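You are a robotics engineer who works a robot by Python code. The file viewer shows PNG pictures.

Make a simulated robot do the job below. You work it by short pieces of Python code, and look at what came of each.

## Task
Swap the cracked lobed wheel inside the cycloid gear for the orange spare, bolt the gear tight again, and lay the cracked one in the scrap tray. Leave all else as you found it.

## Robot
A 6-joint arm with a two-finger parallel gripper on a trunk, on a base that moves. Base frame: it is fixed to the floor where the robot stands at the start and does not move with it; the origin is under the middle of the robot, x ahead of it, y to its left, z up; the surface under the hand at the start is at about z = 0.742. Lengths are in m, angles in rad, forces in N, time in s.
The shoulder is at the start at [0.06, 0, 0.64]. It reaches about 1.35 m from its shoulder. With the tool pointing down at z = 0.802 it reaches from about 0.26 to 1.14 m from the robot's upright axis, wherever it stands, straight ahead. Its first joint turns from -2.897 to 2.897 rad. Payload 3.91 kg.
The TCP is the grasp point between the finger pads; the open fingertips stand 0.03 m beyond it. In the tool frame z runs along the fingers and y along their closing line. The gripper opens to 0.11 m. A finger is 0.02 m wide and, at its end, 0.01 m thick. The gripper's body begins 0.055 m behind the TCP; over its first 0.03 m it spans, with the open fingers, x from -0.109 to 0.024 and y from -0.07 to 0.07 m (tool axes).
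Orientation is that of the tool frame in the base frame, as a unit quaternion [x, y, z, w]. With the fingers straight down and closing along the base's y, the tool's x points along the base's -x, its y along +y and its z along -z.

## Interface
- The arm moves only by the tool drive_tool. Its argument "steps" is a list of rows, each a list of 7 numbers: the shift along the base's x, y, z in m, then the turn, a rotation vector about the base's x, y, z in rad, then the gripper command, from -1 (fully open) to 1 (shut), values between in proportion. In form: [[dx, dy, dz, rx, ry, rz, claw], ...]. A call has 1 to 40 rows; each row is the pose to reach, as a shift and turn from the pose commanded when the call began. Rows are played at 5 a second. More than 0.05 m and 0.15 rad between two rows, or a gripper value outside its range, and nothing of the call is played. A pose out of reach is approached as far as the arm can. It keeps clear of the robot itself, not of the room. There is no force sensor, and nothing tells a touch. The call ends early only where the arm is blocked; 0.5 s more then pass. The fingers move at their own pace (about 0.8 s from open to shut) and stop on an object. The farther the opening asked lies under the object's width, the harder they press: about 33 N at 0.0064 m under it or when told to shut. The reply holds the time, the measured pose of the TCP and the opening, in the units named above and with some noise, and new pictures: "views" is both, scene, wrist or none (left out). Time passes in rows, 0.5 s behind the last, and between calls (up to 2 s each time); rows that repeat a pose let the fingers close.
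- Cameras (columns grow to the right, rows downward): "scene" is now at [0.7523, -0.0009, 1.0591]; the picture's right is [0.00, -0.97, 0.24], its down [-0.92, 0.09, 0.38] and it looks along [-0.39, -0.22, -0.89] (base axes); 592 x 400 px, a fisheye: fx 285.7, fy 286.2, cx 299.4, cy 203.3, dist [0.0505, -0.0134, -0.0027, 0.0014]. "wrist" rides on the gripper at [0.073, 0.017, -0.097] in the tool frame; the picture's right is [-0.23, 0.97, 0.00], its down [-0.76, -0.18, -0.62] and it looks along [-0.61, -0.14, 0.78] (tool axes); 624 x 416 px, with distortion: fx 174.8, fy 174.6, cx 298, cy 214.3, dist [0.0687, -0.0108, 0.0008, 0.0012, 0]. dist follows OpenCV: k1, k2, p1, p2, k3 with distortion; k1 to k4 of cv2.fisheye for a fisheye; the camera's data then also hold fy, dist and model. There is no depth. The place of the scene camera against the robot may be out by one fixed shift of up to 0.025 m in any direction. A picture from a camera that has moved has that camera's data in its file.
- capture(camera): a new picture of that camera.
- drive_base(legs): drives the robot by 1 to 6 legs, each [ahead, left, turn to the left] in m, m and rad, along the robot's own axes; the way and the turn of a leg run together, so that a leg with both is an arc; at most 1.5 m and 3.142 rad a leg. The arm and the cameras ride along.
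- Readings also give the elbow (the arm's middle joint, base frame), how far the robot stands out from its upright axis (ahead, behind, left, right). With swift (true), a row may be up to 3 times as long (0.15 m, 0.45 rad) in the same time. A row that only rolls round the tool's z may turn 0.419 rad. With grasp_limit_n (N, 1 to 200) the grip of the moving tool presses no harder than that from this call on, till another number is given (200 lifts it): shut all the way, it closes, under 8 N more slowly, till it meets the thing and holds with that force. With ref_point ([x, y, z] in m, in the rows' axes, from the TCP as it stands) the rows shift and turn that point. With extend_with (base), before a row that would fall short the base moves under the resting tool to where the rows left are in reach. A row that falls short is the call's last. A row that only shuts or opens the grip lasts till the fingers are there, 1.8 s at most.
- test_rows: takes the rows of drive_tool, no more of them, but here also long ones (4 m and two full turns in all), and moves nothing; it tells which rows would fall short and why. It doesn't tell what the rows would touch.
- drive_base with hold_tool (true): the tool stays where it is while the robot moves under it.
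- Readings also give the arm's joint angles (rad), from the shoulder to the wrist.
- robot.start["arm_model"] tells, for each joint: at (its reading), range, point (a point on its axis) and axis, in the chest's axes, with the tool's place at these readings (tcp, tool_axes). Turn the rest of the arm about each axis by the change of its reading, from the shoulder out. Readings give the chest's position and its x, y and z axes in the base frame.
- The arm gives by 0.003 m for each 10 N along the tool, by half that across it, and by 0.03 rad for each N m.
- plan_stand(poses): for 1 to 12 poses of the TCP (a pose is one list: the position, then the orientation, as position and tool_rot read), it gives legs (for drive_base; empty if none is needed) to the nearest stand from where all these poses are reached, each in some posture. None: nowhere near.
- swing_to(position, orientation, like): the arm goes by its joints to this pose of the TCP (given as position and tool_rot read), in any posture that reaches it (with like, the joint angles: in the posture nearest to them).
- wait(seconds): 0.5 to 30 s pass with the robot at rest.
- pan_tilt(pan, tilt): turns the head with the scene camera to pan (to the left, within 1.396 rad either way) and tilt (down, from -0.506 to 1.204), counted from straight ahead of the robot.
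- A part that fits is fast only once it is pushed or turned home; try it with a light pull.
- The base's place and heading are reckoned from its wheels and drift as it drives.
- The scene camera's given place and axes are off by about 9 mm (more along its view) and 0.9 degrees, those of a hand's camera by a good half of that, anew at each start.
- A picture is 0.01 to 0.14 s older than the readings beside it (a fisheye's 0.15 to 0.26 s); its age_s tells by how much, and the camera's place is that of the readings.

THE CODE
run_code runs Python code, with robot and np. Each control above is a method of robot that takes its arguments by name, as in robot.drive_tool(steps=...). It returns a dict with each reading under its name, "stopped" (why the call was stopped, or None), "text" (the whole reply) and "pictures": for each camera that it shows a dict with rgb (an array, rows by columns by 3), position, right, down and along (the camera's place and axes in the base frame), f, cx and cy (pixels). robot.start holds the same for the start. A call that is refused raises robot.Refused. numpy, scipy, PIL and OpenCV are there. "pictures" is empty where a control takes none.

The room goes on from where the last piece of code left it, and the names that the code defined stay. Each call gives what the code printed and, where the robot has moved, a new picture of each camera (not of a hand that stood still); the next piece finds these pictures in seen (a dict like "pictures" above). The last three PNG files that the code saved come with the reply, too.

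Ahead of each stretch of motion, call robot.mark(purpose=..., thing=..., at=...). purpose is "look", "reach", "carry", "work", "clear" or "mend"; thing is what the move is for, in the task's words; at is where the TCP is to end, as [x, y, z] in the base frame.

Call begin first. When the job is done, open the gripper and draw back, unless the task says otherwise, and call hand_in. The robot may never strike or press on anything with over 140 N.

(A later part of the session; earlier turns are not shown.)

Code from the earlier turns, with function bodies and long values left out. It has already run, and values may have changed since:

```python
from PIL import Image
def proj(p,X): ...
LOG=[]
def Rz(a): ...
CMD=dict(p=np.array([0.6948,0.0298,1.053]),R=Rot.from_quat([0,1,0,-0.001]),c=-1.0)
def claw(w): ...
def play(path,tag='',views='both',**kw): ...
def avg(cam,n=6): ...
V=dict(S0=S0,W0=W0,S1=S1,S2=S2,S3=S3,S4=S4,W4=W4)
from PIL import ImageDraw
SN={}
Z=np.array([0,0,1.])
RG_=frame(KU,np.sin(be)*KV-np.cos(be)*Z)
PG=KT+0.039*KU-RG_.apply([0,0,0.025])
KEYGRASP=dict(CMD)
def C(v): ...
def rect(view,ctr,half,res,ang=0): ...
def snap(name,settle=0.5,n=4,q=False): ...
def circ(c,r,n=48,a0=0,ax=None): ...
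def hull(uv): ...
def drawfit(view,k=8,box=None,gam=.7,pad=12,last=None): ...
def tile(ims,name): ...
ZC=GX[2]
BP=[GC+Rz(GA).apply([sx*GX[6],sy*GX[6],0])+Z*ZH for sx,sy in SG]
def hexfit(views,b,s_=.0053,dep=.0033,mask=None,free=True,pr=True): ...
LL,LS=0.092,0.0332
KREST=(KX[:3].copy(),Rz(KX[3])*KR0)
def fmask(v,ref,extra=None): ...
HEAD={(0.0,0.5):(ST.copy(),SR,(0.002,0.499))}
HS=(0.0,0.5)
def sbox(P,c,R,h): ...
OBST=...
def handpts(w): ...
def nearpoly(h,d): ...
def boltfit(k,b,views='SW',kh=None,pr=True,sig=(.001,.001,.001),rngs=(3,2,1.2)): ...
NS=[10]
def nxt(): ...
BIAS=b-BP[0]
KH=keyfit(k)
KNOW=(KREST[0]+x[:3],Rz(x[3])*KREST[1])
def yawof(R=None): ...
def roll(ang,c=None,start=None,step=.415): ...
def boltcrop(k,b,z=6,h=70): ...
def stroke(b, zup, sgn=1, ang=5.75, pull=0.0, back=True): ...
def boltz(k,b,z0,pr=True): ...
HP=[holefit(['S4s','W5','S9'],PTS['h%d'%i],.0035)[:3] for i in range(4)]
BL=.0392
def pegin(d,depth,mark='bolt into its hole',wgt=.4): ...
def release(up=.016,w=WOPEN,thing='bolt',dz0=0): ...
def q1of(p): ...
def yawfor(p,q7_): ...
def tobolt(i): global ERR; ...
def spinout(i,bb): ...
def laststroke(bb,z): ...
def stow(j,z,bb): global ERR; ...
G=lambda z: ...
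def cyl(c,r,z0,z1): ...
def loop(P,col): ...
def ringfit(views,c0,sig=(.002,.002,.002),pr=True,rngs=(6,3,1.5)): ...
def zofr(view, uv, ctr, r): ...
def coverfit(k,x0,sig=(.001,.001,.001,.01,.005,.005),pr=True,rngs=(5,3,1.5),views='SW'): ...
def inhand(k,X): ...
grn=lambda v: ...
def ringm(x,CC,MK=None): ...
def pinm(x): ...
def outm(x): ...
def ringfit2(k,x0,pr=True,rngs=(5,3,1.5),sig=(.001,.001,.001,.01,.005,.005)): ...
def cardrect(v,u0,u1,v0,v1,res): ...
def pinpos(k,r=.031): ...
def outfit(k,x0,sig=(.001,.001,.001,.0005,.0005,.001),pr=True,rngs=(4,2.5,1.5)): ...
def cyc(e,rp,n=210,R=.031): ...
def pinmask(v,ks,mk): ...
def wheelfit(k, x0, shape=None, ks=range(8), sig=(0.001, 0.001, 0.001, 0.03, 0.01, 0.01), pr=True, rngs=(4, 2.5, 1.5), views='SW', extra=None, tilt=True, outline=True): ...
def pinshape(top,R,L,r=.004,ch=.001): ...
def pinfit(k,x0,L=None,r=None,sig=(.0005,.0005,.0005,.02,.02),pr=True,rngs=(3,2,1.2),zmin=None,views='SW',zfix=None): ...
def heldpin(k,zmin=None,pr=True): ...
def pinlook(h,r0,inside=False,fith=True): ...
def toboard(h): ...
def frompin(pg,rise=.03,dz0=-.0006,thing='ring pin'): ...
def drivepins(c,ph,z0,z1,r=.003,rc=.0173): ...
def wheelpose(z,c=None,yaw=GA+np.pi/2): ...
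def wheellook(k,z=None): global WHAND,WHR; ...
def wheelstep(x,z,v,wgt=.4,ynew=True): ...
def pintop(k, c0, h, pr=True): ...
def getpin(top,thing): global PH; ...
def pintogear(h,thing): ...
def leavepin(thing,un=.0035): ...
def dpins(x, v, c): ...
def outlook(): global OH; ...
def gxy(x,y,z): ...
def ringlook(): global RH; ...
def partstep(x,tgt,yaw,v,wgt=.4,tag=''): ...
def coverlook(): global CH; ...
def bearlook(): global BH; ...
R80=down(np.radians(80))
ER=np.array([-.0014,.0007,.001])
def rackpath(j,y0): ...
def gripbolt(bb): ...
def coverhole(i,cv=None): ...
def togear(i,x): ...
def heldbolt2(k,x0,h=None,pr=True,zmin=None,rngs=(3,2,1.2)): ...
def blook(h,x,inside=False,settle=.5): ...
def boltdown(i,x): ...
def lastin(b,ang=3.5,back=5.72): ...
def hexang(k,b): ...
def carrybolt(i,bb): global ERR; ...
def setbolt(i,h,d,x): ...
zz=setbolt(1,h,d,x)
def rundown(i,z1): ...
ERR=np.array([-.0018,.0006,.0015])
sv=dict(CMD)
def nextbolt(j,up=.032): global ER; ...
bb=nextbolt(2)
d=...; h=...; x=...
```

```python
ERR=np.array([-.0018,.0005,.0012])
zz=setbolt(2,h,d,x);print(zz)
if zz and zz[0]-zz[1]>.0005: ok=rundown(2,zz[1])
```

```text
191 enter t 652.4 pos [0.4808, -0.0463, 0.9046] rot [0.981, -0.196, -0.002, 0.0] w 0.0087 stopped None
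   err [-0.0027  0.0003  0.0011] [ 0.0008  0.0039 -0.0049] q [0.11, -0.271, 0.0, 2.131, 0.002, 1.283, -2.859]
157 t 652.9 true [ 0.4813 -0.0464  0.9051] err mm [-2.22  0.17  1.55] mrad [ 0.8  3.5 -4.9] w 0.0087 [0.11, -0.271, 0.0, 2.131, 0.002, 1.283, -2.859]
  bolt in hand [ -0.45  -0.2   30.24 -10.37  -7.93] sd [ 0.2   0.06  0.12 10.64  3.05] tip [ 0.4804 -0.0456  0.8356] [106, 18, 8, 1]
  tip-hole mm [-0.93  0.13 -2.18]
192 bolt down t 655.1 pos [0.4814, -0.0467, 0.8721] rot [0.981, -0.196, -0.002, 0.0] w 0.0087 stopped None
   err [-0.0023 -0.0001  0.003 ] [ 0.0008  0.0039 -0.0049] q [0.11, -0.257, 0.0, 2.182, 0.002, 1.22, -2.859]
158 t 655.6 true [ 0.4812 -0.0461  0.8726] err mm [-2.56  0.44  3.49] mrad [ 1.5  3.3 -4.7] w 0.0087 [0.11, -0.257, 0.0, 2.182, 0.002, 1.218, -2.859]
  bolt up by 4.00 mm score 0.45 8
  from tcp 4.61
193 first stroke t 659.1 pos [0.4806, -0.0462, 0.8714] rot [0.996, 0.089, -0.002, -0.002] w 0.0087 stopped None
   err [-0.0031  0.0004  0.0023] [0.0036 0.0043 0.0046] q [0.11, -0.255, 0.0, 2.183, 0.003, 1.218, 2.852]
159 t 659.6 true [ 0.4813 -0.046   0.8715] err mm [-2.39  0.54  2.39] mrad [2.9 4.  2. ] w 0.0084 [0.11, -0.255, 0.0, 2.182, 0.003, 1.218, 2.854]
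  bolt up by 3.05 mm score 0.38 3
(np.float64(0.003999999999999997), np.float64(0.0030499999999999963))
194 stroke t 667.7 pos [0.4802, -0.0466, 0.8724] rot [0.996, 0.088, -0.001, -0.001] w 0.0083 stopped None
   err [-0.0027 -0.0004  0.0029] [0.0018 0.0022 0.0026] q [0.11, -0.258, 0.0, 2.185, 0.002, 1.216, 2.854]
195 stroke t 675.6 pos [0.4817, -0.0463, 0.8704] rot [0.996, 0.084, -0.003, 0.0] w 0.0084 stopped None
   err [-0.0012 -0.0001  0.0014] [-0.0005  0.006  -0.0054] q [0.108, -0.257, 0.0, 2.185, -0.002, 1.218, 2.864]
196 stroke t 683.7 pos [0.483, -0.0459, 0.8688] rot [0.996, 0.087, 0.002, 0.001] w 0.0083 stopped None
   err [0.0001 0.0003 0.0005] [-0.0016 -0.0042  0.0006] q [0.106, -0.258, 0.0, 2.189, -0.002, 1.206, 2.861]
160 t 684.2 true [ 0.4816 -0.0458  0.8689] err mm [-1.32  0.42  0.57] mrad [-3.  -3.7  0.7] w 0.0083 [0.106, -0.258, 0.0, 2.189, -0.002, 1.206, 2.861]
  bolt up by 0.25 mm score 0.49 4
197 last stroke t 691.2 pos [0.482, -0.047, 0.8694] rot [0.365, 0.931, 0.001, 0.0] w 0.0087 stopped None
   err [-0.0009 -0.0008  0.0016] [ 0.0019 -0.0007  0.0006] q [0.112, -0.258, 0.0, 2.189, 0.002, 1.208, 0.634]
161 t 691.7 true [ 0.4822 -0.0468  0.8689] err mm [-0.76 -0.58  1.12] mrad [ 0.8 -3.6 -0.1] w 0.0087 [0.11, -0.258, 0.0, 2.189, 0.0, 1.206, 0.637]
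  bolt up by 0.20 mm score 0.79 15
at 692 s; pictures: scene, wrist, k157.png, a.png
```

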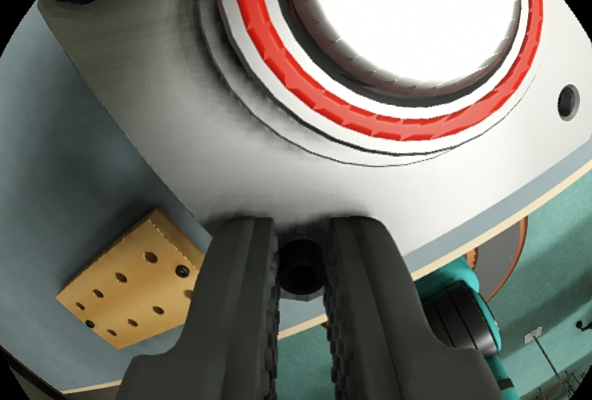

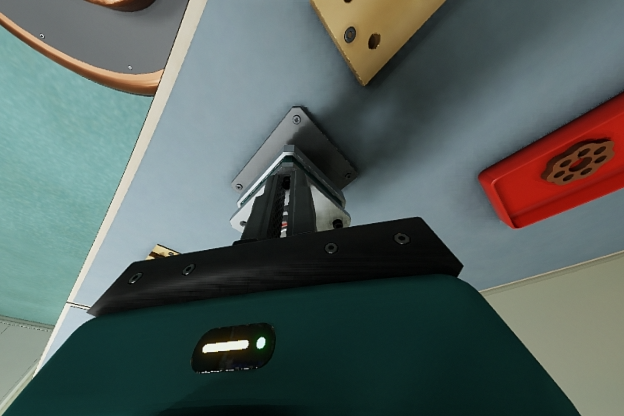

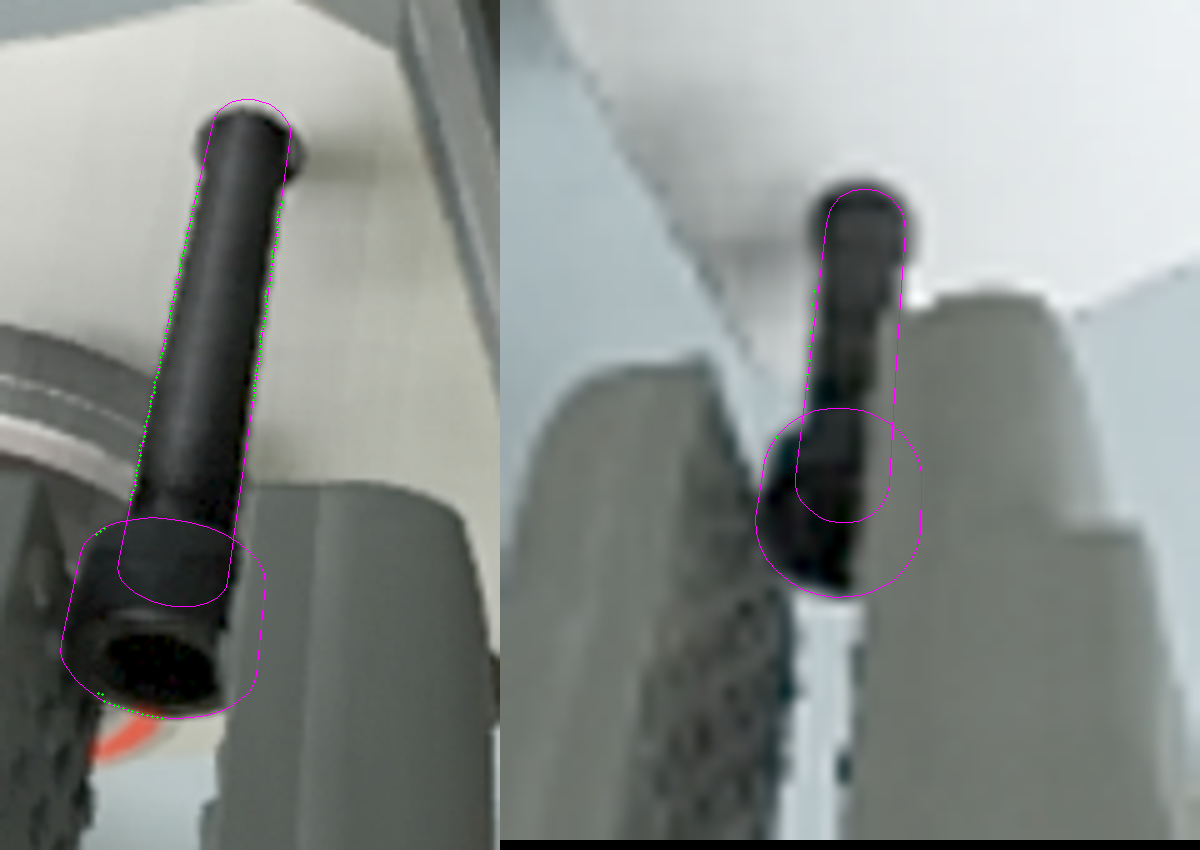

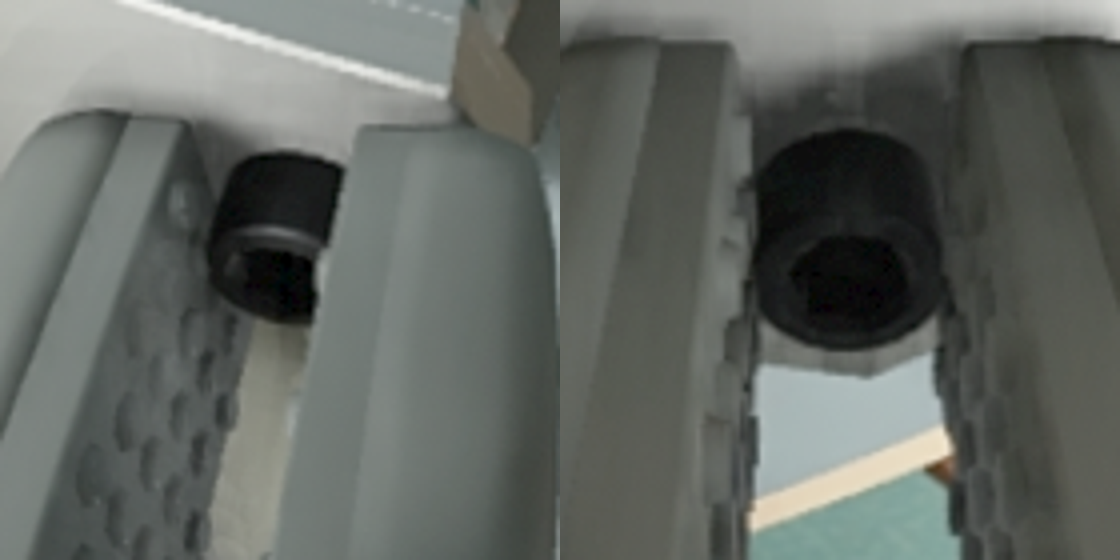

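```python
OBST['b2']=(BP[2]-Z*.003,Rz(0),np.array([.005,.005,.003]))
def minclear(path,w=None,skip=('block',)):
    m=9
    for p,R,c in path:
        for n,P in handpts(.055*(1-c) if w is None else w).items():
            X=p+R.apply(P)
            for o,b in OBST.items():
                if o not in skip: m=min(m,sbox(X,*b).min())
    return m
sv=dict(CMD);CMD['p']=CMD['p']+Z*.032;pa=rackpath(3,yawof());m1=minclear(pa);CMD.update(sv)
CMD['p']=np.r_[HP[3][:2],.8165];CMD['R']=R80;pa,_=togear(3,np.r_[0,0,.0305,0,0,BL]);m2=minclear(pa,.009);CMD.update(sv);print(m1,m2)
if min(m1,m2)>.008:
    bb=nextbolt(3)
    if np.hypot(*(bb-HP[3])[:2])<.0015 and abs(bb[2]-.7922)<.0012: h,d,x=carrybolt(3,bb)
```

```text
{('fingers', 'hub'): 13, ('fingers', 'block'): 10, ('fingers', 'b2'): 27}
20
{('fingers', 'hub'): 21, ('fingers', 'block'): 21}
tip to hub 0.023 to gear 0.015 19
0.012865083952666414 0.021320111936888677
198 let go t 693.3 pos [0.4818, -0.0469, 0.9021] rot [0.366, 0.931, 0.001, 0.001] w 0.0156 stopped None
   err [-0.0011 -0.0007  0.0023] [ 0.0011 -0.0026 -0.0012] q [0.112, -0.274, 0.0, 2.142, 0.0, 1.271, 0.637]
{('fingers', 'hub'): 13, ('fingers', 'block'): 10, ('fingers', 'b2'): 27}
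20
199 to rack t 698.2 pos [0.5178, -0.487, 0.8176] rot [-0.642, 0.766, 0.001, 0.001] w 0.0156 stopped None
   err [-0.0029 -0.      0.0012] [ 0.0028 -0.0002 -0.0012] q [0.819, 0.178, 0.0, 1.829, 0.005, 1.133, -2.215]
162 t 698.7 true [ 0.5182 -0.4863  0.8183] err mm [-2.56  0.66  1.86] mrad [ 3.9  0.2 -1.9] w 0.0156 [0.819, 0.176, 0.0, 1.829, 0.005, 1.134, -2.215]
bolt shift [ 0.58  0.19 -0.15] sd [0.01 0.07 0.05] [110, 24]
[ 0.52   -0.4858  0.792 ] [-0.0007 -0.0018  0.0322]
200 grip bolt t 700.1 pos [0.5197, -0.4862, 0.8167] rot [-0.642, 0.766, 0.002, 0.001] w 0.009 stopped None
   err [-0.0021  0.0004  0.0018] [ 0.0044  0.001  -0.0012] q [0.815, 0.178, 0.0, 1.829, 0.005, 1.134, -2.213]
163 t 700.6 true [ 0.5193 -0.4858  0.817 ] err mm [-2.51  0.79  2.11] mrad [ 7.5  2.4 -1.7] w 0.009 [0.817, 0.18, 0.0, 1.829, 0.005, 1.136, -2.213]
[ 0.0001 -0.0001  0.031   0.      0.      0.0392]
{('fingers', 'hub'): 21, ('fingers', 'block'): 19}
tip to hub 0.023 to gear 0.014 19
201 bolt to gear t 705.4 pos [0.4697, -0.1132, 0.9124] rot [0.963, -0.27, -0.001, -0.001] w 0.009 stopped None
   err [-0.0018 -0.0005  0.0031] [0.0025 0.0014 0.0013] q [0.269, -0.274, 0.0, 2.122, 0.003, 1.293, -2.866]
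164 t 706.0 true [ 0.4694 -0.1131  0.9115] err mm [-2.08 -0.37  2.16] mrad [1.7 1.  1.3] w 0.009 [0.271, -0.272, 0.0, 2.121, 0.003, 1.293, -2.868]
  bolt in hand [  0.07  -0.24  30.78 -35.41 -25.16] sd [0.14 0.04 0.09 3.38 1.41] tip [ 0.4688 -0.1112  0.8415] [129, 8, 19, 9, 3]
  tip-hole mm [-0.84  0.66  3.7 ]
at 706 s; pictures: scene, wrist, a.png, k164.png
```

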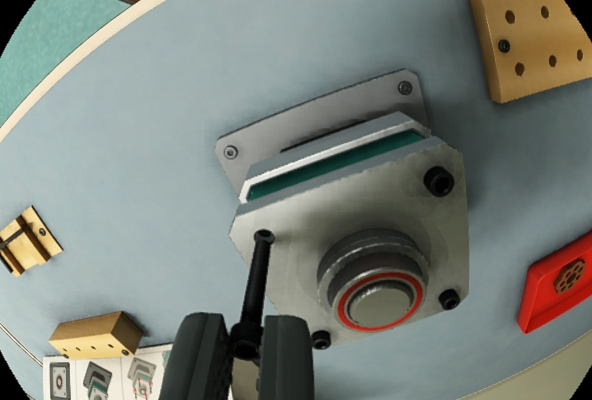

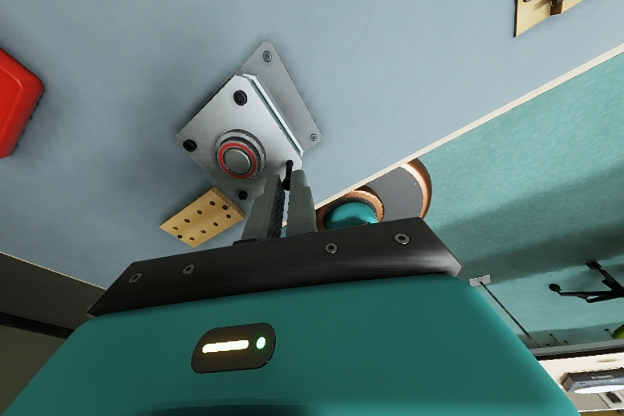

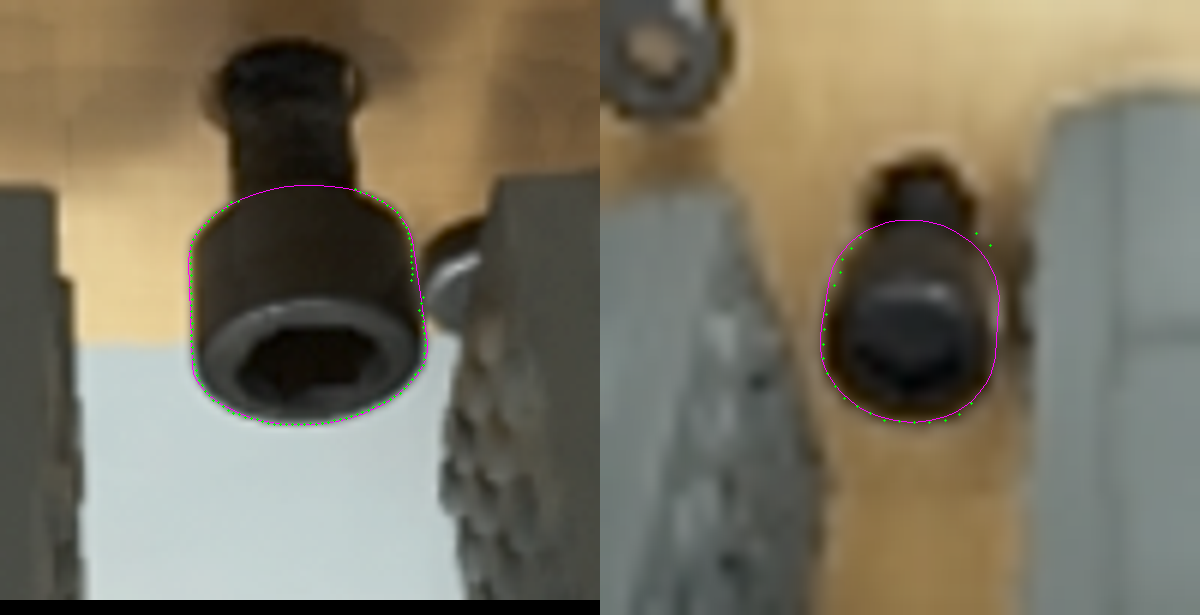

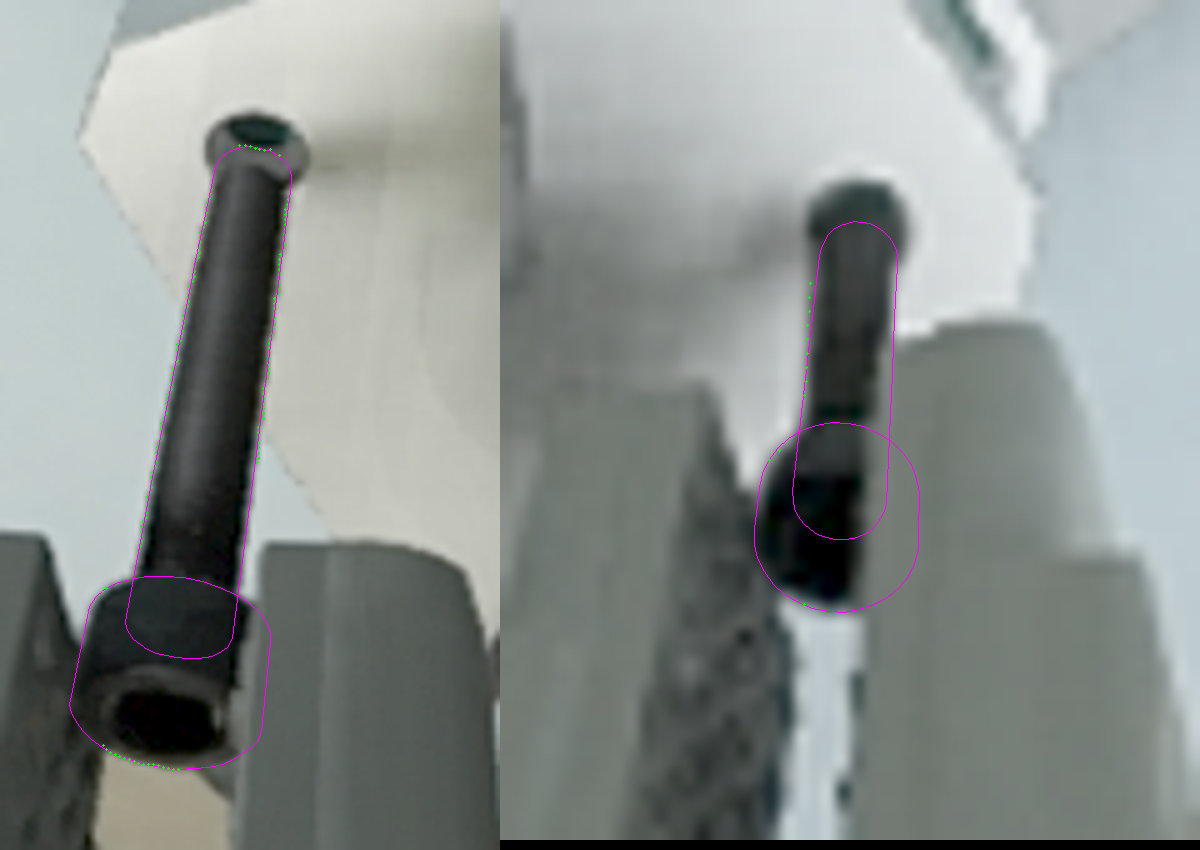

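```python
k=str(NS[0]);x2,tip,ax=heldbolt2(k,[-.0002,-.0002,.0305,-.005,-.02],None,rngs=(1.5,1.2));print((tip-h)*1e3)
u=proj(C('S'+k),h)[0].astype(int);w=proj(C('W'+k),h)[0].astype(int)
tile([drawfit('S'+k,5,(u[0]-50,u[1]-30,u[0]+50,u[1]+140),gam=.55),drawfit('S'+k,16,(u[0]-20,u[1]-15,u[0]+20,u[1]+25),gam=.55),drawfit('W'+k,14,(w[0]-25,w[1]-15,w[0]+25,w[1]+45),gam=.55)],'a.png')
```

```text
bolt in hand [ -0.06  -0.27  30.73   7.78 -16.07] sd [0.24 0.06 0.14 4.02 1.44] tip [ 0.47   -0.1123  0.8415] [148, 22, 18, 1]
[ 0.322  -0.4352  3.7134]
at 706 s; pictures: a.png
```

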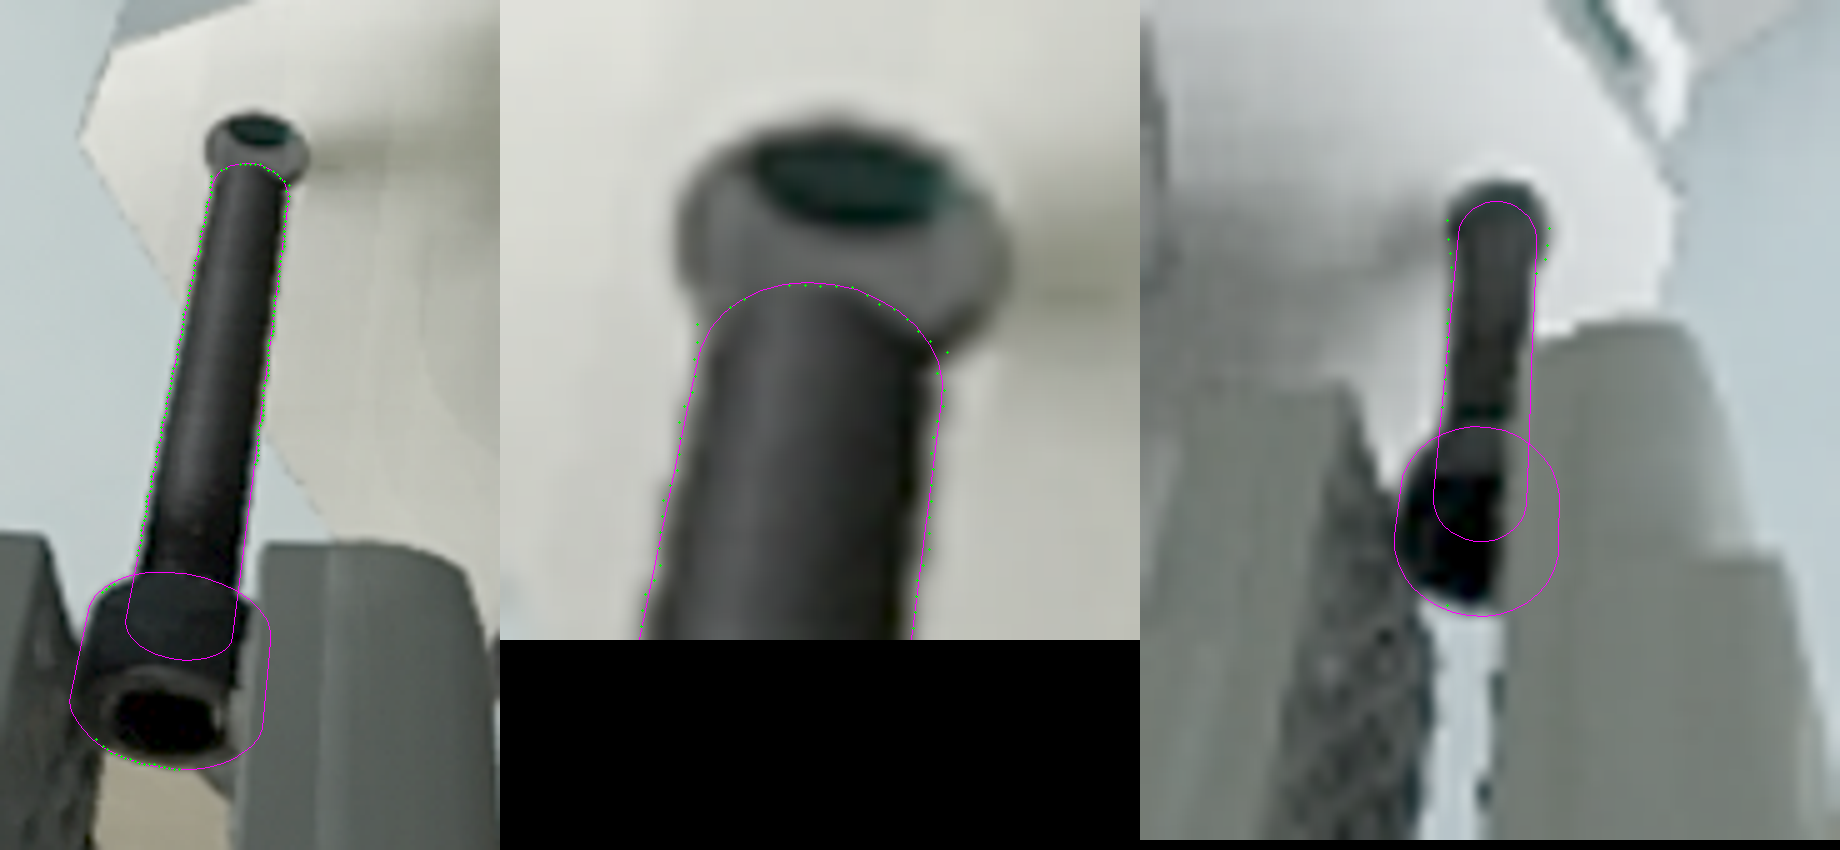

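```python
x=x2;d=tip-h;ERR=np.array([-.0019,.0002,.0015])
zz=setbolt(3,h,d,x);print(zz)
if zz and zz[0]-zz[1]>.0005: ok=rundown(3,zz[1])
```

```text
202 enter t 707.2 pos [0.4702, -0.1125, 0.9049] rot [0.963, -0.27, -0.001, -0.001] w 0.009 stopped None
   err [-0.0009 -0.      0.0021] [0.0025 0.0014 0.0013] q [0.271, -0.271, 0.0, 2.133, 0.003, 1.279, -2.868]
165 t 707.7 true [ 0.4692 -0.1125  0.9044] err mm [-1.89  0.02  1.51] mrad [1.7 1.  1.3] w 0.009 [0.271, -0.271, 0.0, 2.133, 0.003, 1.279, -2.866]
  bolt in hand [  0.02  -0.25  30.77 -28.7  -24.12] sd [ 0.17  0.05  0.1  11.82  3.04] tip [ 0.4688 -0.1107  0.8344] [101, 19, 7, 2]
  tip-hole mm [-0.88  1.12 -3.4 ]
203 bolt down t 709.9 pos [0.47, -0.1122, 0.8734] rot [0.963, -0.27, 0.0, -0.001] w 0.0089 stopped None
   err [-0.0014  0.0001  0.0039] [ 0.0019 -0.0005  0.0013] q [0.269, -0.258, 0.0, 2.182, 0.002, 1.216, -2.864]
166 t 710.4 true [ 0.4692 -0.1118  0.8732] err mm [-2.23  0.53  3.66] mrad [0.6 0.4 0.8] w 0.0089 [0.267, -0.258, 0.0, 2.18, 0.002, 1.218, -2.864]
  bolt up by 3.90 mm score 1.07 11
  from tcp 4.66
204 first stroke t 714.0 pos [0.4694, -0.1123, 0.873] rot [1.0, 0.009, 0.0, 0.001] w 0.0089 stopped None
   err [-0.002   0.      0.0035] [-0.002  -0.      0.0028] q [0.267, -0.258, 0.0, 2.183, 0.0, 1.215, 2.857]
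167 t 714.5 true [ 0.469  -0.112   0.8723] err mm [-2.42  0.35  2.72] mrad [-1.8 -0.6 -1.7] w 0.0082 [0.267, -0.258, 0.0, 2.183, 0.0, 1.215, 2.861]
  bolt up by 3.05 mm score 0.63 4
(np.float64(0.003899999999999997), np.float64(0.0030499999999999963))
205 stroke t 722.4 pos [0.4698, -0.1122, 0.8711] rot [1.0, 0.006, -0.002, 0.0] w 0.0087 stopped None
   err [-0.0017 -0.0001  0.0019] [-0.      0.004  -0.0032] q [0.267, -0.255, 0.0, 2.183, 0.0, 1.215, 2.862]
206 stroke t 730.5 pos [0.4699, -0.1116, 0.8696] rot [1.0, 0.008, -0.001, 0.001] w 0.0087 stopped None
   err [-0.0016  0.0005  0.0009] [-0.002   0.002   0.0008] q [0.265, -0.255, 0.0, 2.185, -0.003, 1.213, 2.862]
207 stroke t 738.6 pos [0.4713, -0.112, 0.8685] rot [1.0, 0.008, 0.0, 0.0] w 0.0088 stopped None
   err [-0.0002  0.0001  0.0005] [0.     0.     0.0008] q [0.267, -0.255, 0.0, 2.187, 0.0, 1.21, 2.859]
168 t 739.1 true [ 0.4696 -0.112   0.8687] err mm [-1.89  0.08  0.7 ] mrad [-1.1  0.5 -0.5] w 0.0088 [0.267, -0.255, 0.0, 2.187, 0.0, 1.21, 2.859]
  bolt up by 0.30 mm score 0.59 6
208 last stroke t 745.9 pos [0.4695, -0.1121, 0.8682] rot [0.438, 0.899, -0.001, 0.0] w 0.0086 stopped None
   err [-0.002  -0.      0.0007] [-0.0018  0.0009 -0.0003] q [0.267, -0.255, 0.0, 2.187, 0.0, 1.21, 0.639]
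169 t 746.4 true [ 0.4705 -0.1128  0.8687] err mm [-1.   -0.69  1.16] mrad [ 0.5  1.3 -1. ] w 0.0086 [0.267, -0.255, 0.0, 2.187, 0.0, 1.21, 0.641]
  bolt up by 0.20 mm score 0.73 15
at 746 s; pictures: scene, wrist, k165.png, a.png
```

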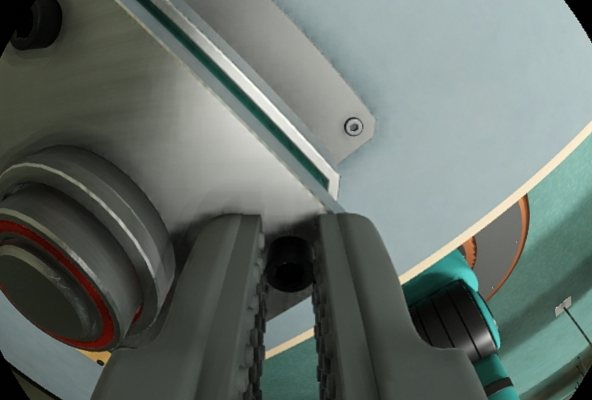

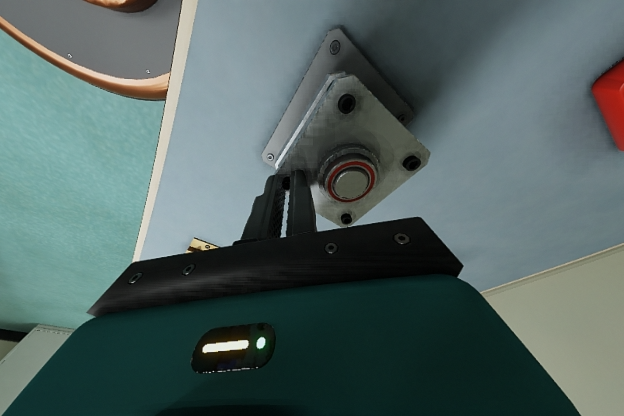

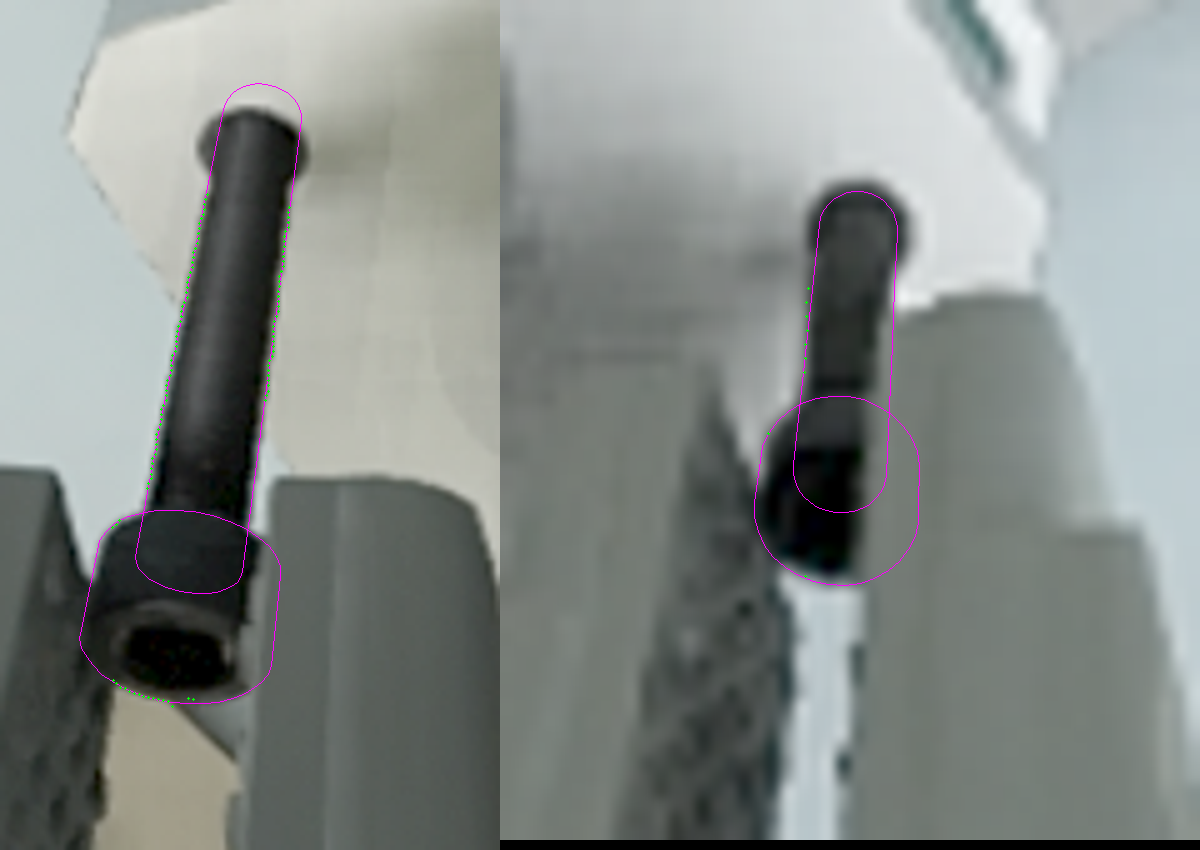

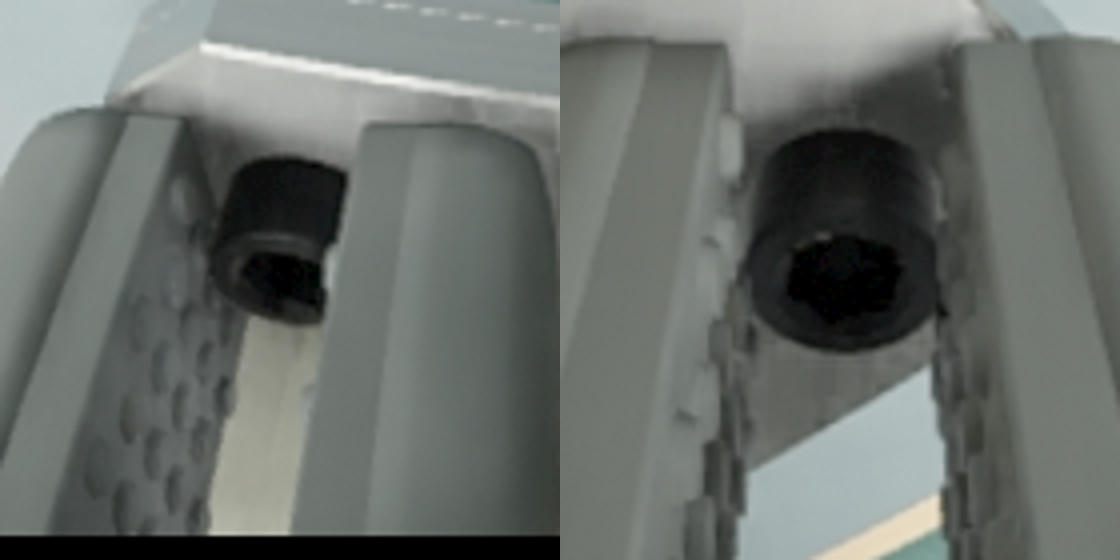

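```python
print('KEYGRASP',KEYGRASP);print('KREST',KREST,'KNOW',KNOW);print('KH',KH,'BIAS',BIAS,'PG',PG,'RG_',RG_.as_matrix(),LL,LS,HS,HEAD.keys())
```

```text
KEYGRASP {'p': array([ 0.3664, -0.3971,  0.7775]), 'R': Rotation.from_matrix(array([[-0.1715, -0.8532,  0.4926],
                            [-0.9852,  0.1485, -0.0857],
                            [-0.    , -0.5   , -0.866 ]])), 'c': 1.0}
KREST (array([ 0.3685, -0.4503,  0.7578]), Rotation.from_matrix(array([[ 0.1715,  0.    ,  0.9852],
                            [ 0.9852,  0.    , -0.1715],
                            [ 0.    ,  1.    ,  0.    ]]))) KNOW (array([ 0.3691, -0.4498,  0.7577]), Rotation.from_matrix(array([[ 0.1727,  0.    ,  0.985 ],
                            [ 0.985 ,  0.    , -0.1727],
                            [ 0.    ,  1.    ,  0.    ]])))
KH [array([0.0516, 0.    , 0.0273]), Rotation.from_matrix(array([[-0.9984,  0.0488, -0.0274],
                            [ 0.0004, -0.4842, -0.8749],
                            [-0.0559, -0.8736,  0.4835]]))] BIAS [-0.0002 -0.0003  0.0004] PG [ 0.3648 -0.3968  0.7789] RG_ [[-0.1715 -0.8532  0.4926]
 [-0.9852  0.1485 -0.0857]
 [-0.     -0.5    -0.866 ]] 0.092 0.0332 (0.0, 0.5) dict_keys([(0.0, 0.5), (-0.33, 0.5)])
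at 746 s; pictures: none, as the robot has not moved
```

```python
for i,l in enumerate(LOG[:32]):
    r=l['r'];c=l.get('cmd');print(i,l['tag'],r['t'],r['position'],None if c is None else (np.round(c['p'],4),np.round(c['R'].as_quat(),3),round(c['c'],2)),r['gripper_width'],r['joint angles'],r['head pan, tilt'])
for k in map(str,range(5,32)):
    if k in SN: print(k,SN[k]['r']['t'],SN[k]['p'].round(4),((SN[k]['p']-SN[k]['cmd']['p'])*1e3).round(1),((SN[k]['R']*SN[k]['cmd']['R'].inv()).as_rotvec()*1e3).round(1))
```

```text
0 start 0.0 [0.6948, 0.0298, 1.053] None 0.1098 [-0.047, 0.063, 0.0, 1.534, 0.0, 1.543, 0.047] [-0.241, 0.403]
1 pan 1.5 [0.6949, 0.0299, 1.0527] None 0.1098 [-0.047, 0.063, 0.0, 1.534, 0.0, 1.543, 0.047] [-0.951, 0.351]
2 above key 5.3 [0.3286, -0.4891, 0.9278] (array([ 0.33, -0.49,  0.93]), array([-0.649,  0.76 , -0.   ,  0.   ]), 0.09) 0.0498 [1.072, -0.049, 0.0, 1.885, 0.003, 1.307, -2.484] [-0.951, 0.351]
3 pan 6.6 [0.3289, -0.4892, 0.9276] None 0.0498 [1.07, -0.049, 0.0, 1.885, -0.002, 1.307, -2.482] [-0.85, -0.148]
4 pan 8.2 [0.3289, -0.4892, 0.9276] None 0.0498 [1.07, -0.049, 0.0, 1.885, -0.002, 1.307, -2.482] [0.002, 0.298]
5 near key 14.6 [0.377, -0.3961, 0.8164] (array([ 0.377, -0.395,  0.815]), array([-0.649,  0.76 , -0.   ,  0.   ]), 0.45) 0.03 [0.897, -0.08, 0.0, 2.131, -0.002, 1.093, -2.307] [0.002, 0.499]
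6 pre key 17.0 [0.3575, -0.3952, 0.7928] (array([ 0.3579, -0.3956,  0.791 ]), array([-0.622,  0.739, -0.198,  0.167]), 0.76) 0.0133 [1.094, -0.176, 0.0, 2.325, 0.614, 0.757, -2.901] [0.002, 0.499]
7 grip key 19.6 [0.3651, -0.3963, 0.7788] (array([ 0.3664, -0.3971,  0.7775]), array([-0.622,  0.739, -0.198,  0.167]), 1.0) 0.0043 [1.08, -0.155, 0.0, 2.335, 0.642, 0.724, -2.916] [0.002, 0.499]
8 over gear 24.8 [0.488, -0.0891, 0.9354] (array([ 0.488, -0.088,  0.935]), array([0.087, 0.996, 0.   , 0.   ]), 1.0) 0.0043 [0.202, -0.264, 0.0, 2.068, -0.002, 1.33, -0.03] [0.002, 0.499]
9 hover b0 32.4 [0.5318, -0.1788, 0.8953] (array([ 0.5337, -0.1797,  0.8942]), array([0.494, 0.709, 0.413, 0.287]), 1.0) 0.0043 [0.672, -0.269, 0.0, 2.349, 1.299, 0.885, -0.265] [-0.328, 0.499]
10 mouth 34.9 [0.5328, -0.1796, 0.8908] (array([ 0.5342, -0.1796,  0.8892]), array([0.494, 0.709, 0.413, 0.287]), 1.0) 0.0043 [0.67, -0.264, 0.0, 2.354, 1.307, 0.881, -0.279] [-0.328, 0.499]
11 centre 36.0 [0.5322, -0.179, 0.8899] (array([ 0.5343, -0.1786,  0.8892]), array([0.494, 0.709, 0.413, 0.287]), 1.0) 0.0043 [0.672, -0.264, 0.0, 2.356, 1.307, 0.881, -0.279] [-0.328, 0.499]
12 centre 36.9 [0.5337, -0.18, 0.8909] (array([ 0.5349, -0.1789,  0.8892]), array([0.494, 0.709, 0.413, 0.287]), 1.0) 0.0043 [0.67, -0.264, 0.0, 2.354, 1.307, 0.881, -0.278] [-0.328, 0.499]
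13 insert 38.5 [0.5338, -0.1796, 0.886] (array([ 0.5346, -0.179 ,  0.8842]), array([0.494, 0.709, 0.413, 0.287]), 1.0) 0.0043 [0.67, -0.257, 0.0, 2.358, 1.314, 0.881, -0.29] [-0.328, 0.499]
14 turn 40.3 [0.5443, -0.1783, 0.8856] (array([ 0.546 , -0.1782,  0.8842]), array([0.417, 0.757, 0.441, 0.242]), 1.0) 0.0043 [0.691, -0.182, 0.0, 2.297, 1.243, 1.063, -0.368] [-0.328, 0.499]
15 turn 42.4 [0.5605, -0.1735, 0.886] (array([ 0.5627, -0.1726,  0.8842]), array([0.293, 0.813, 0.474, 0.17 ]), 1.0) 0.0043 [0.679, -0.072, 0.0, 2.192, 1.127, 1.3, -0.483] [-0.328, 0.499]
16 turn 44.6 [0.5762, -0.164, 0.8852] (array([ 0.5775, -0.1613,  0.8842]), array([0.155, 0.85 , 0.495, 0.09 ]), 1.0) 0.0043 [0.63, 0.03, 0.0, 2.08, 0.998, 1.513, -0.593] [-0.328, 0.499]
17 lift 46.9 [0.5769, -0.1616, 0.908] (array([ 0.5775, -0.1613,  0.9062]), array([0.155, 0.85 , 0.495, 0.09 ]), 1.0) 0.0043 [0.63, 0.014, 0.0, 2.056, 0.997, 1.536, -0.56] [-0.328, 0.499]
18 hover 51.1 [0.5446, -0.113, 0.8927] (array([ 0.5461, -0.1129,  0.8912]), array([0.489, 0.712, 0.416, 0.284]), 1.0) 0.0043 [0.51, -0.314, 0.0, 2.389, 1.337, 0.759, -0.209] [-0.328, 0.499]
19 insert 53.4 [0.546, -0.1141, 0.8865] (array([ 0.5463, -0.1134,  0.8843]), array([0.489, 0.712, 0.416, 0.284]), 1.0) 0.0043 [0.51, -0.305, 0.0, 2.395, 1.347, 0.759, -0.23] [-0.328, 0.499]
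20 turn 55.5 [0.5495, -0.1143, 0.8855] (array([ 0.5511, -0.1134,  0.8839]), array([0.458, 0.732, 0.428, 0.266]), 1.0) 0.0043 [0.529, -0.274, 0.0, 2.372, 1.321, 0.845, -0.269] [-0.328, 0.499]
21 turn 58.5 [0.5928, -0.09, 0.8857] (array([ 0.5957, -0.0876,  0.8839]), array([0.075, 0.86 , 0.502, 0.042]), 1.0) 0.0043 [0.487, 0.044, 0.0, 2.068, 0.983, 1.546, -0.616] [-0.328, 0.499]
22 hover 62.8 [0.4795, -0.1012, 0.8924] (array([ 0.4798, -0.1016,  0.8912]), array([0.488, 0.711, 0.419, 0.283]), 1.0) 0.0043 [0.583, -0.435, 0.0, 2.468, 1.278, 0.84, -0.178] [-0.328, 0.499]
23 insert 64.8 [0.4791, -0.102, 0.8872] (array([ 0.4794, -0.1022,  0.8844]), array([0.488, 0.711, 0.419, 0.283]), 1.0) 0.0043 [0.588, -0.429, 0.0, 2.477, 1.288, 0.841, -0.197] [-0.328, 0.499]
24 turn 68.0 [0.529, -0.0775, 0.8867] (array([ 0.5292, -0.0755,  0.8844]), array([0.067, 0.86 , 0.504, 0.036]), 1.0) 0.0043 [0.522, -0.049, 0.0, 2.169, 0.946, 1.588, -0.648] [-0.328, 0.499]
25 hover 72.2 [0.4667, -0.1687, 0.8925] (array([ 0.4679, -0.1686,  0.8906]), array([0.482, 0.714, 0.426, 0.276]), 1.0) 0.0043 [0.78, -0.36, 0.0, 2.424, 1.25, 1.019, -0.284] [-0.328, 0.499]
26 insert 74.3 [0.4671, -0.1683, 0.8855] (array([ 0.4683, -0.1683,  0.884 ]), array([0.482, 0.714, 0.426, 0.276]), 1.0) 0.0043 [0.778, -0.354, 0.0, 2.435, 1.262, 1.012, -0.302] [-0.328, 0.499]
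27 turn 77.4 [0.5166, -0.1422, 0.8854] (array([ 0.5186, -0.1415,  0.884 ]), array([0.06 , 0.859, 0.507, 0.026]), 1.0) 0.0043 [0.635, 0.003, 0.0, 2.117, 0.874, 1.686, -0.707] [-0.328, 0.499]
28 over rest 83.5 [0.3664, -0.3962, 0.7848] (array([ 0.3673, -0.396 ,  0.7837]), array([-0.62 ,  0.744, -0.207,  0.138]), 1.0) 0.0043 [1.052, -0.173, 0.0, 2.334, 0.557, 0.681, -2.831] [-0.328, 0.499]
29 lay key 85.2 [0.3664, -0.3968, 0.7801] (array([ 0.3671, -0.3956,  0.7781]), array([-0.617,  0.746, -0.209,  0.14 ]), 1.0) 0.0043 [1.054, -0.168, 0.0, 2.342, 0.578, 0.672, -2.84] [-0.328, 0.499]
30 let go 87.6 [0.3546, -0.3921, 0.8014] (array([ 0.3555, -0.3921,  0.7999]), array([-0.617,  0.746, -0.209,  0.14 ]), 0.8) 0.0112 [1.073, -0.206, 0.0, 2.328, 0.55, 0.724, -2.819] [-0.328, 0.499]
31 over b3 96.9 [0.4689, -0.1114, 0.8868] (array([ 0.4696, -0.1119,  0.8858]), array([0.819, 0.574, 0.   , 0.   ]), 0.67) 0.0185 [0.265, -0.265, 0.0, 2.161, -0.003, 1.248, 1.655] [-0.002, 0.499]
5 15.1 [ 0.3758 -0.3946  0.8171] [-1.2  0.4  2.1] [ 0.9  3.5 -2.1]
6 18.0 [ 0.3568 -0.3961  0.792 ] [-1.1 -0.6  1. ] [0.7 4.5 1.6]
7 20.1 [ 0.3652 -0.3967  0.7791] [-1.2  0.3  1.6] [-0.2 -1.7 -0.6]
8 25.8 [ 0.4886 -0.0892  0.9346] [ 0.6 -1.2 -0.4] [-2.2 -3.8  1.7]
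9 25.8 [ 0.4886 -0.0892  0.9346] [ 0.6 -1.2 -0.4] [-2.2 -3.8  1.7]
10 33.4 [ 0.5327 -0.1802  0.8952] [-0.9 -0.5  1.1] [ 1.8 -2.1 -1.3]
11 35.4 [ 0.5332 -0.1809  0.8901] [-0.9 -1.3  1. ] [ 1.9 -2.  -1.3]
12 36.5 [ 0.5325 -0.1796  0.8899] [-1.7 -1.   0.8] [ 1.8 -2.1 -1.4]
13 37.4 [ 0.5334 -0.18    0.8907] [-1.4 -1.1  1.6] [ 1.9 -2.  -1.4]
14 39.0 [ 0.5341 -0.1802  0.8853] [-0.5 -1.2  1.2] [ 5.7 -1.9 -1. ]
15 40.8 [ 0.5446 -0.1796  0.8855] [-1.4 -1.4  1.3] [ 5.3  1.5 -1.9]
16 42.9 [ 0.5615 -0.174   0.8858] [-1.2 -1.4  1.6] [2.6 0.9 0.9]
17 45.1 [ 0.5763 -0.1628  0.8859] [-1.2 -1.5  1.7] [ 3.4  0.5 -3.5]
18 47.4 [ 0.5771 -0.1619  0.9077] [-0.5 -0.5  1.5] [ 0.9  0.7 -2. ]
19 51.9 [ 0.5444 -0.1129  0.8928] [-1.6 -0.   1.6] [ 1.  -1.5 -2.9]
20 53.9 [ 0.5458 -0.1138  0.8864] [-0.5 -0.4  2.2] [ 1.7  0.6 -0.1]
21 56.0 [ 0.5501 -0.114   0.8857] [-1.  -0.6  1.8] [ 1.6  3.1 -1. ]
22 59.0 [ 0.5944 -0.0888  0.8859] [-1.3 -1.2  2. ] [ 6.4 -0.6 -3.9]
23 63.6 [ 0.4802 -0.1018  0.8922] [ 0.4 -0.2  1. ] [-1.1  3.2  1. ]
24 65.3 [ 0.4791 -0.1027  0.8865] [-0.3 -0.5  2. ] [-0.   2.8  0.6]
25 68.5 [ 0.529  -0.0768  0.8859] [-0.2 -1.3  1.5] [2.5 5.7 2.5]
26 73.0 [ 0.4674 -0.169   0.8922] [-0.5 -0.4  1.5] [-2.5  0.4 -2.3]
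27 74.8 [ 0.4675 -0.1689  0.8856] [-0.8 -0.6  1.5] [ 0.5 -0.6 -3.2]
28 77.9 [ 0.5183 -0.1421  0.8857] [-0.3 -0.6  1.6] [2.4 3.8 3.8]
29 84.3 [ 0.3661 -0.3964  0.7846] [-1.3 -0.3  0.9] [-0.5  3.5  2.9]
30 90.8 [ 0.3547 -0.3913  0.801 ] [-0.8  0.9  1.1] [5.7 1.4 0.3]
31 97.7 [ 0.4683 -0.1122  0.8869] [-1.3 -0.4  1.1] [1.6 0.7 0.3]
at 746 s; pictures: none, as the robot has not moved
```

```python
OBST['b3']=(BP[3]-Z*.003,Rz(0),np.array([.005,.005,.003]))
play(release(up=.032,thing='bolt'),'let go',views=None)
k=nxt();snap(k,.5);K_FT=k
def goodviews(i,ks):
    out=[]
    for k in ks:
        c=C('S'+k);d=c['position']-BP[i];el=np.degrees(np.arctan2(d[2],np.hypot(*d[:2])));P=proj(c,circ(BP[i],.005,12))
        if (P>8).all() and (P[:,0]<584).all() and (P[:,1]<392).all() and fmask('S'+k,BP[i])(proj(c,circ(BP[i],.0036,12))).all() and el>40 and np.linalg.norm(d)<.12:
            hub=hull(proj(c,np.vstack([circ(G(.8575),.0185),circ(G(.8473),.023),circ(G(.838),.023)])))
            behind=np.linalg.norm(c['position']-G(.85))<np.linalg.norm(d)
            if not(behind and not nearpoly(hub,2)(P).all()): out.append((k,round(el),round(np.linalg.norm(d)*1e3)))
    return out
first={0:145,1:153,2:161,3:169}
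for i in range(4):
    g=goodviews(i,[str(n) for n in range(first[i],NS[0]+1)]);print(i,g)
    for k_,el,dd in sorted(g,key=lambda t:t[2]/np.sin(np.radians(t[1])))[:4]:
        print('  ',k_,end=' ');b=boltfit(k_,BP[i],views='S',sig=(.0003,.0003,.0001),pr=False);hexfit(['S'+k_],b)
```

```text
209 let go t 747.8 pos [0.4704, -0.1132, 0.9018] rot [0.438, 0.899, -0.001, -0.001] w 0.0156 stopped None
   err [-0.0011 -0.0011  0.0023] [-0.0009  0.0027 -0.0003] q [0.267, -0.269, 0.0, 2.138, 0.0, 1.272, 0.641]
170 t 748.3 true [ 0.4709 -0.1123  0.9009] err mm [-0.6  -0.19  1.4 ] mrad [ 0.7  2.2 -1.1] w 0.0156 [0.267, -0.269, 0.0, 2.136, 0.0, 1.274, 0.641]
0 []
1 []
2 [('164', 52, 104), ('165', 50, 99)]
   165 corner angle 35.5 s,dep,dx,dy [ 5.2175  3.566  -0.6098 -0.1787] res 0.239 contrast 1.09
   164 corner angle 41.5 s,dep,dx,dy [ 5.3354  3.2064 -0.4639 -0.2243] res 0.260 contrast 1.12
3 [('170', 63, 80)]
   170 corner angle 54.4 s,dep,dx,dy [ 5.5203  2.9892  0.1291 -0.412 ] res 0.169 contrast 1.27
at 748 s; pictures: scene, wrist
```

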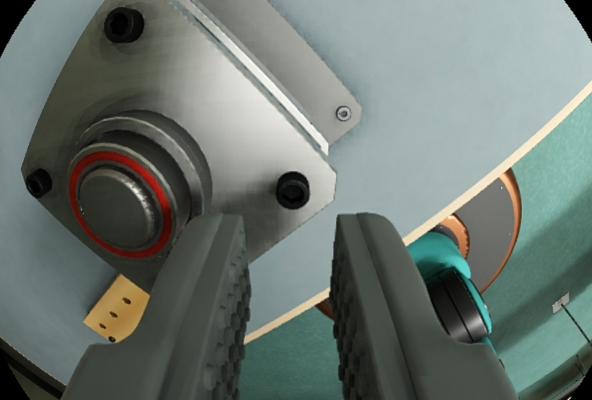

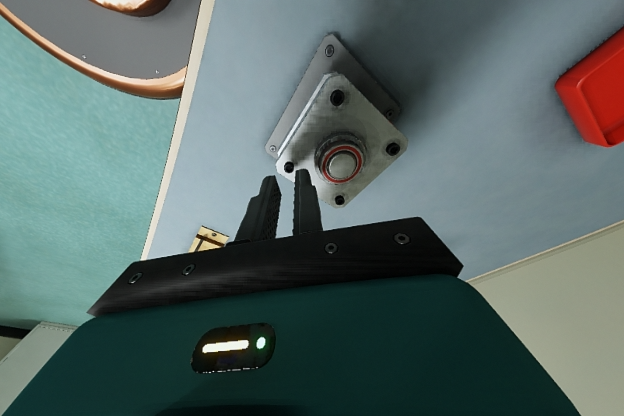

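```python
snap('170',0,n=16,q=True) if False else None
S=avg('scene',16);V['S170']['rgb']=S['rgb']
def hexpic(k,i,th=None,b=None,gam=.7):
    b=boltfit(k,BP[i]+Z*.0002,views='S',sig=(.0003,.0003,.0001),pr=False) if b is None else b
    a=rect('S'+k,b,.0055,.00003).mean(2);n=a.shape[0];g=(np.arange(n)-(n-1)/2)*.00003;rr=np.hypot(*np.meshgrid(g,g));lo,hi=np.percentile(a[rr<.004],[1,99])
    im=Image.fromarray((255*np.clip((a-lo)/(hi-lo),0,1)**gam).astype(np.uint8)).convert('RGB');d=ImageDraw.Draw(im)
    x=hexfit(['S'+k],b,pr=False) if th is None else th
    P=[(n/2-(x[4]+x[1]/np.sqrt(3)*np.sin(x[0]+j*np.pi/3))/.00003,n/2-(x[3]+x[1]/np.sqrt(3)*np.cos(x[0]+j*np.pi/3))/.00003) for j in range(6)]
    for q in P: d.ellipse([q[0]-3,q[1]-3,q[0]+3,q[1]+3],fill='red')
    d.text((4,4),'S%s b%d %.1f'%(k,i,np.degrees(x[0])%60),fill='lime');print(k,i,round(np.degrees(x[0])%60,1),(x[1:]*1e3).round(2));return im
tile([hexpic(k,i) for k,i in(('145',0),('170',0),('153',1),('170',1))],'a.png')
tile([hexpic(k,i) for k,i in(('161',2),('165',2),('169',3),('170',3))],'b.png')
```

```text
145 0 21.0 [ 5.14  3.04  0.36 -0.42]
170 0 21.7 [ 5.3   3.01 -0.33 -0.35]
153 1 37.2 [ 5.87  2.56  0.03 -0.06]
170 1 31.4 [ 5.06  3.43 -0.5  -0.78]
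161 2 39.4 [5.81 2.88 0.04 0.03]
165 2 36.7 [ 5.22  3.42 -0.59 -0.19]
169 3 58.4 [ 5.39  3.44  0.12 -0.41]
170 3 54.5 [ 5.51  2.99  0.12 -0.41]
at 748 s; pictures: a.png, b.png
```

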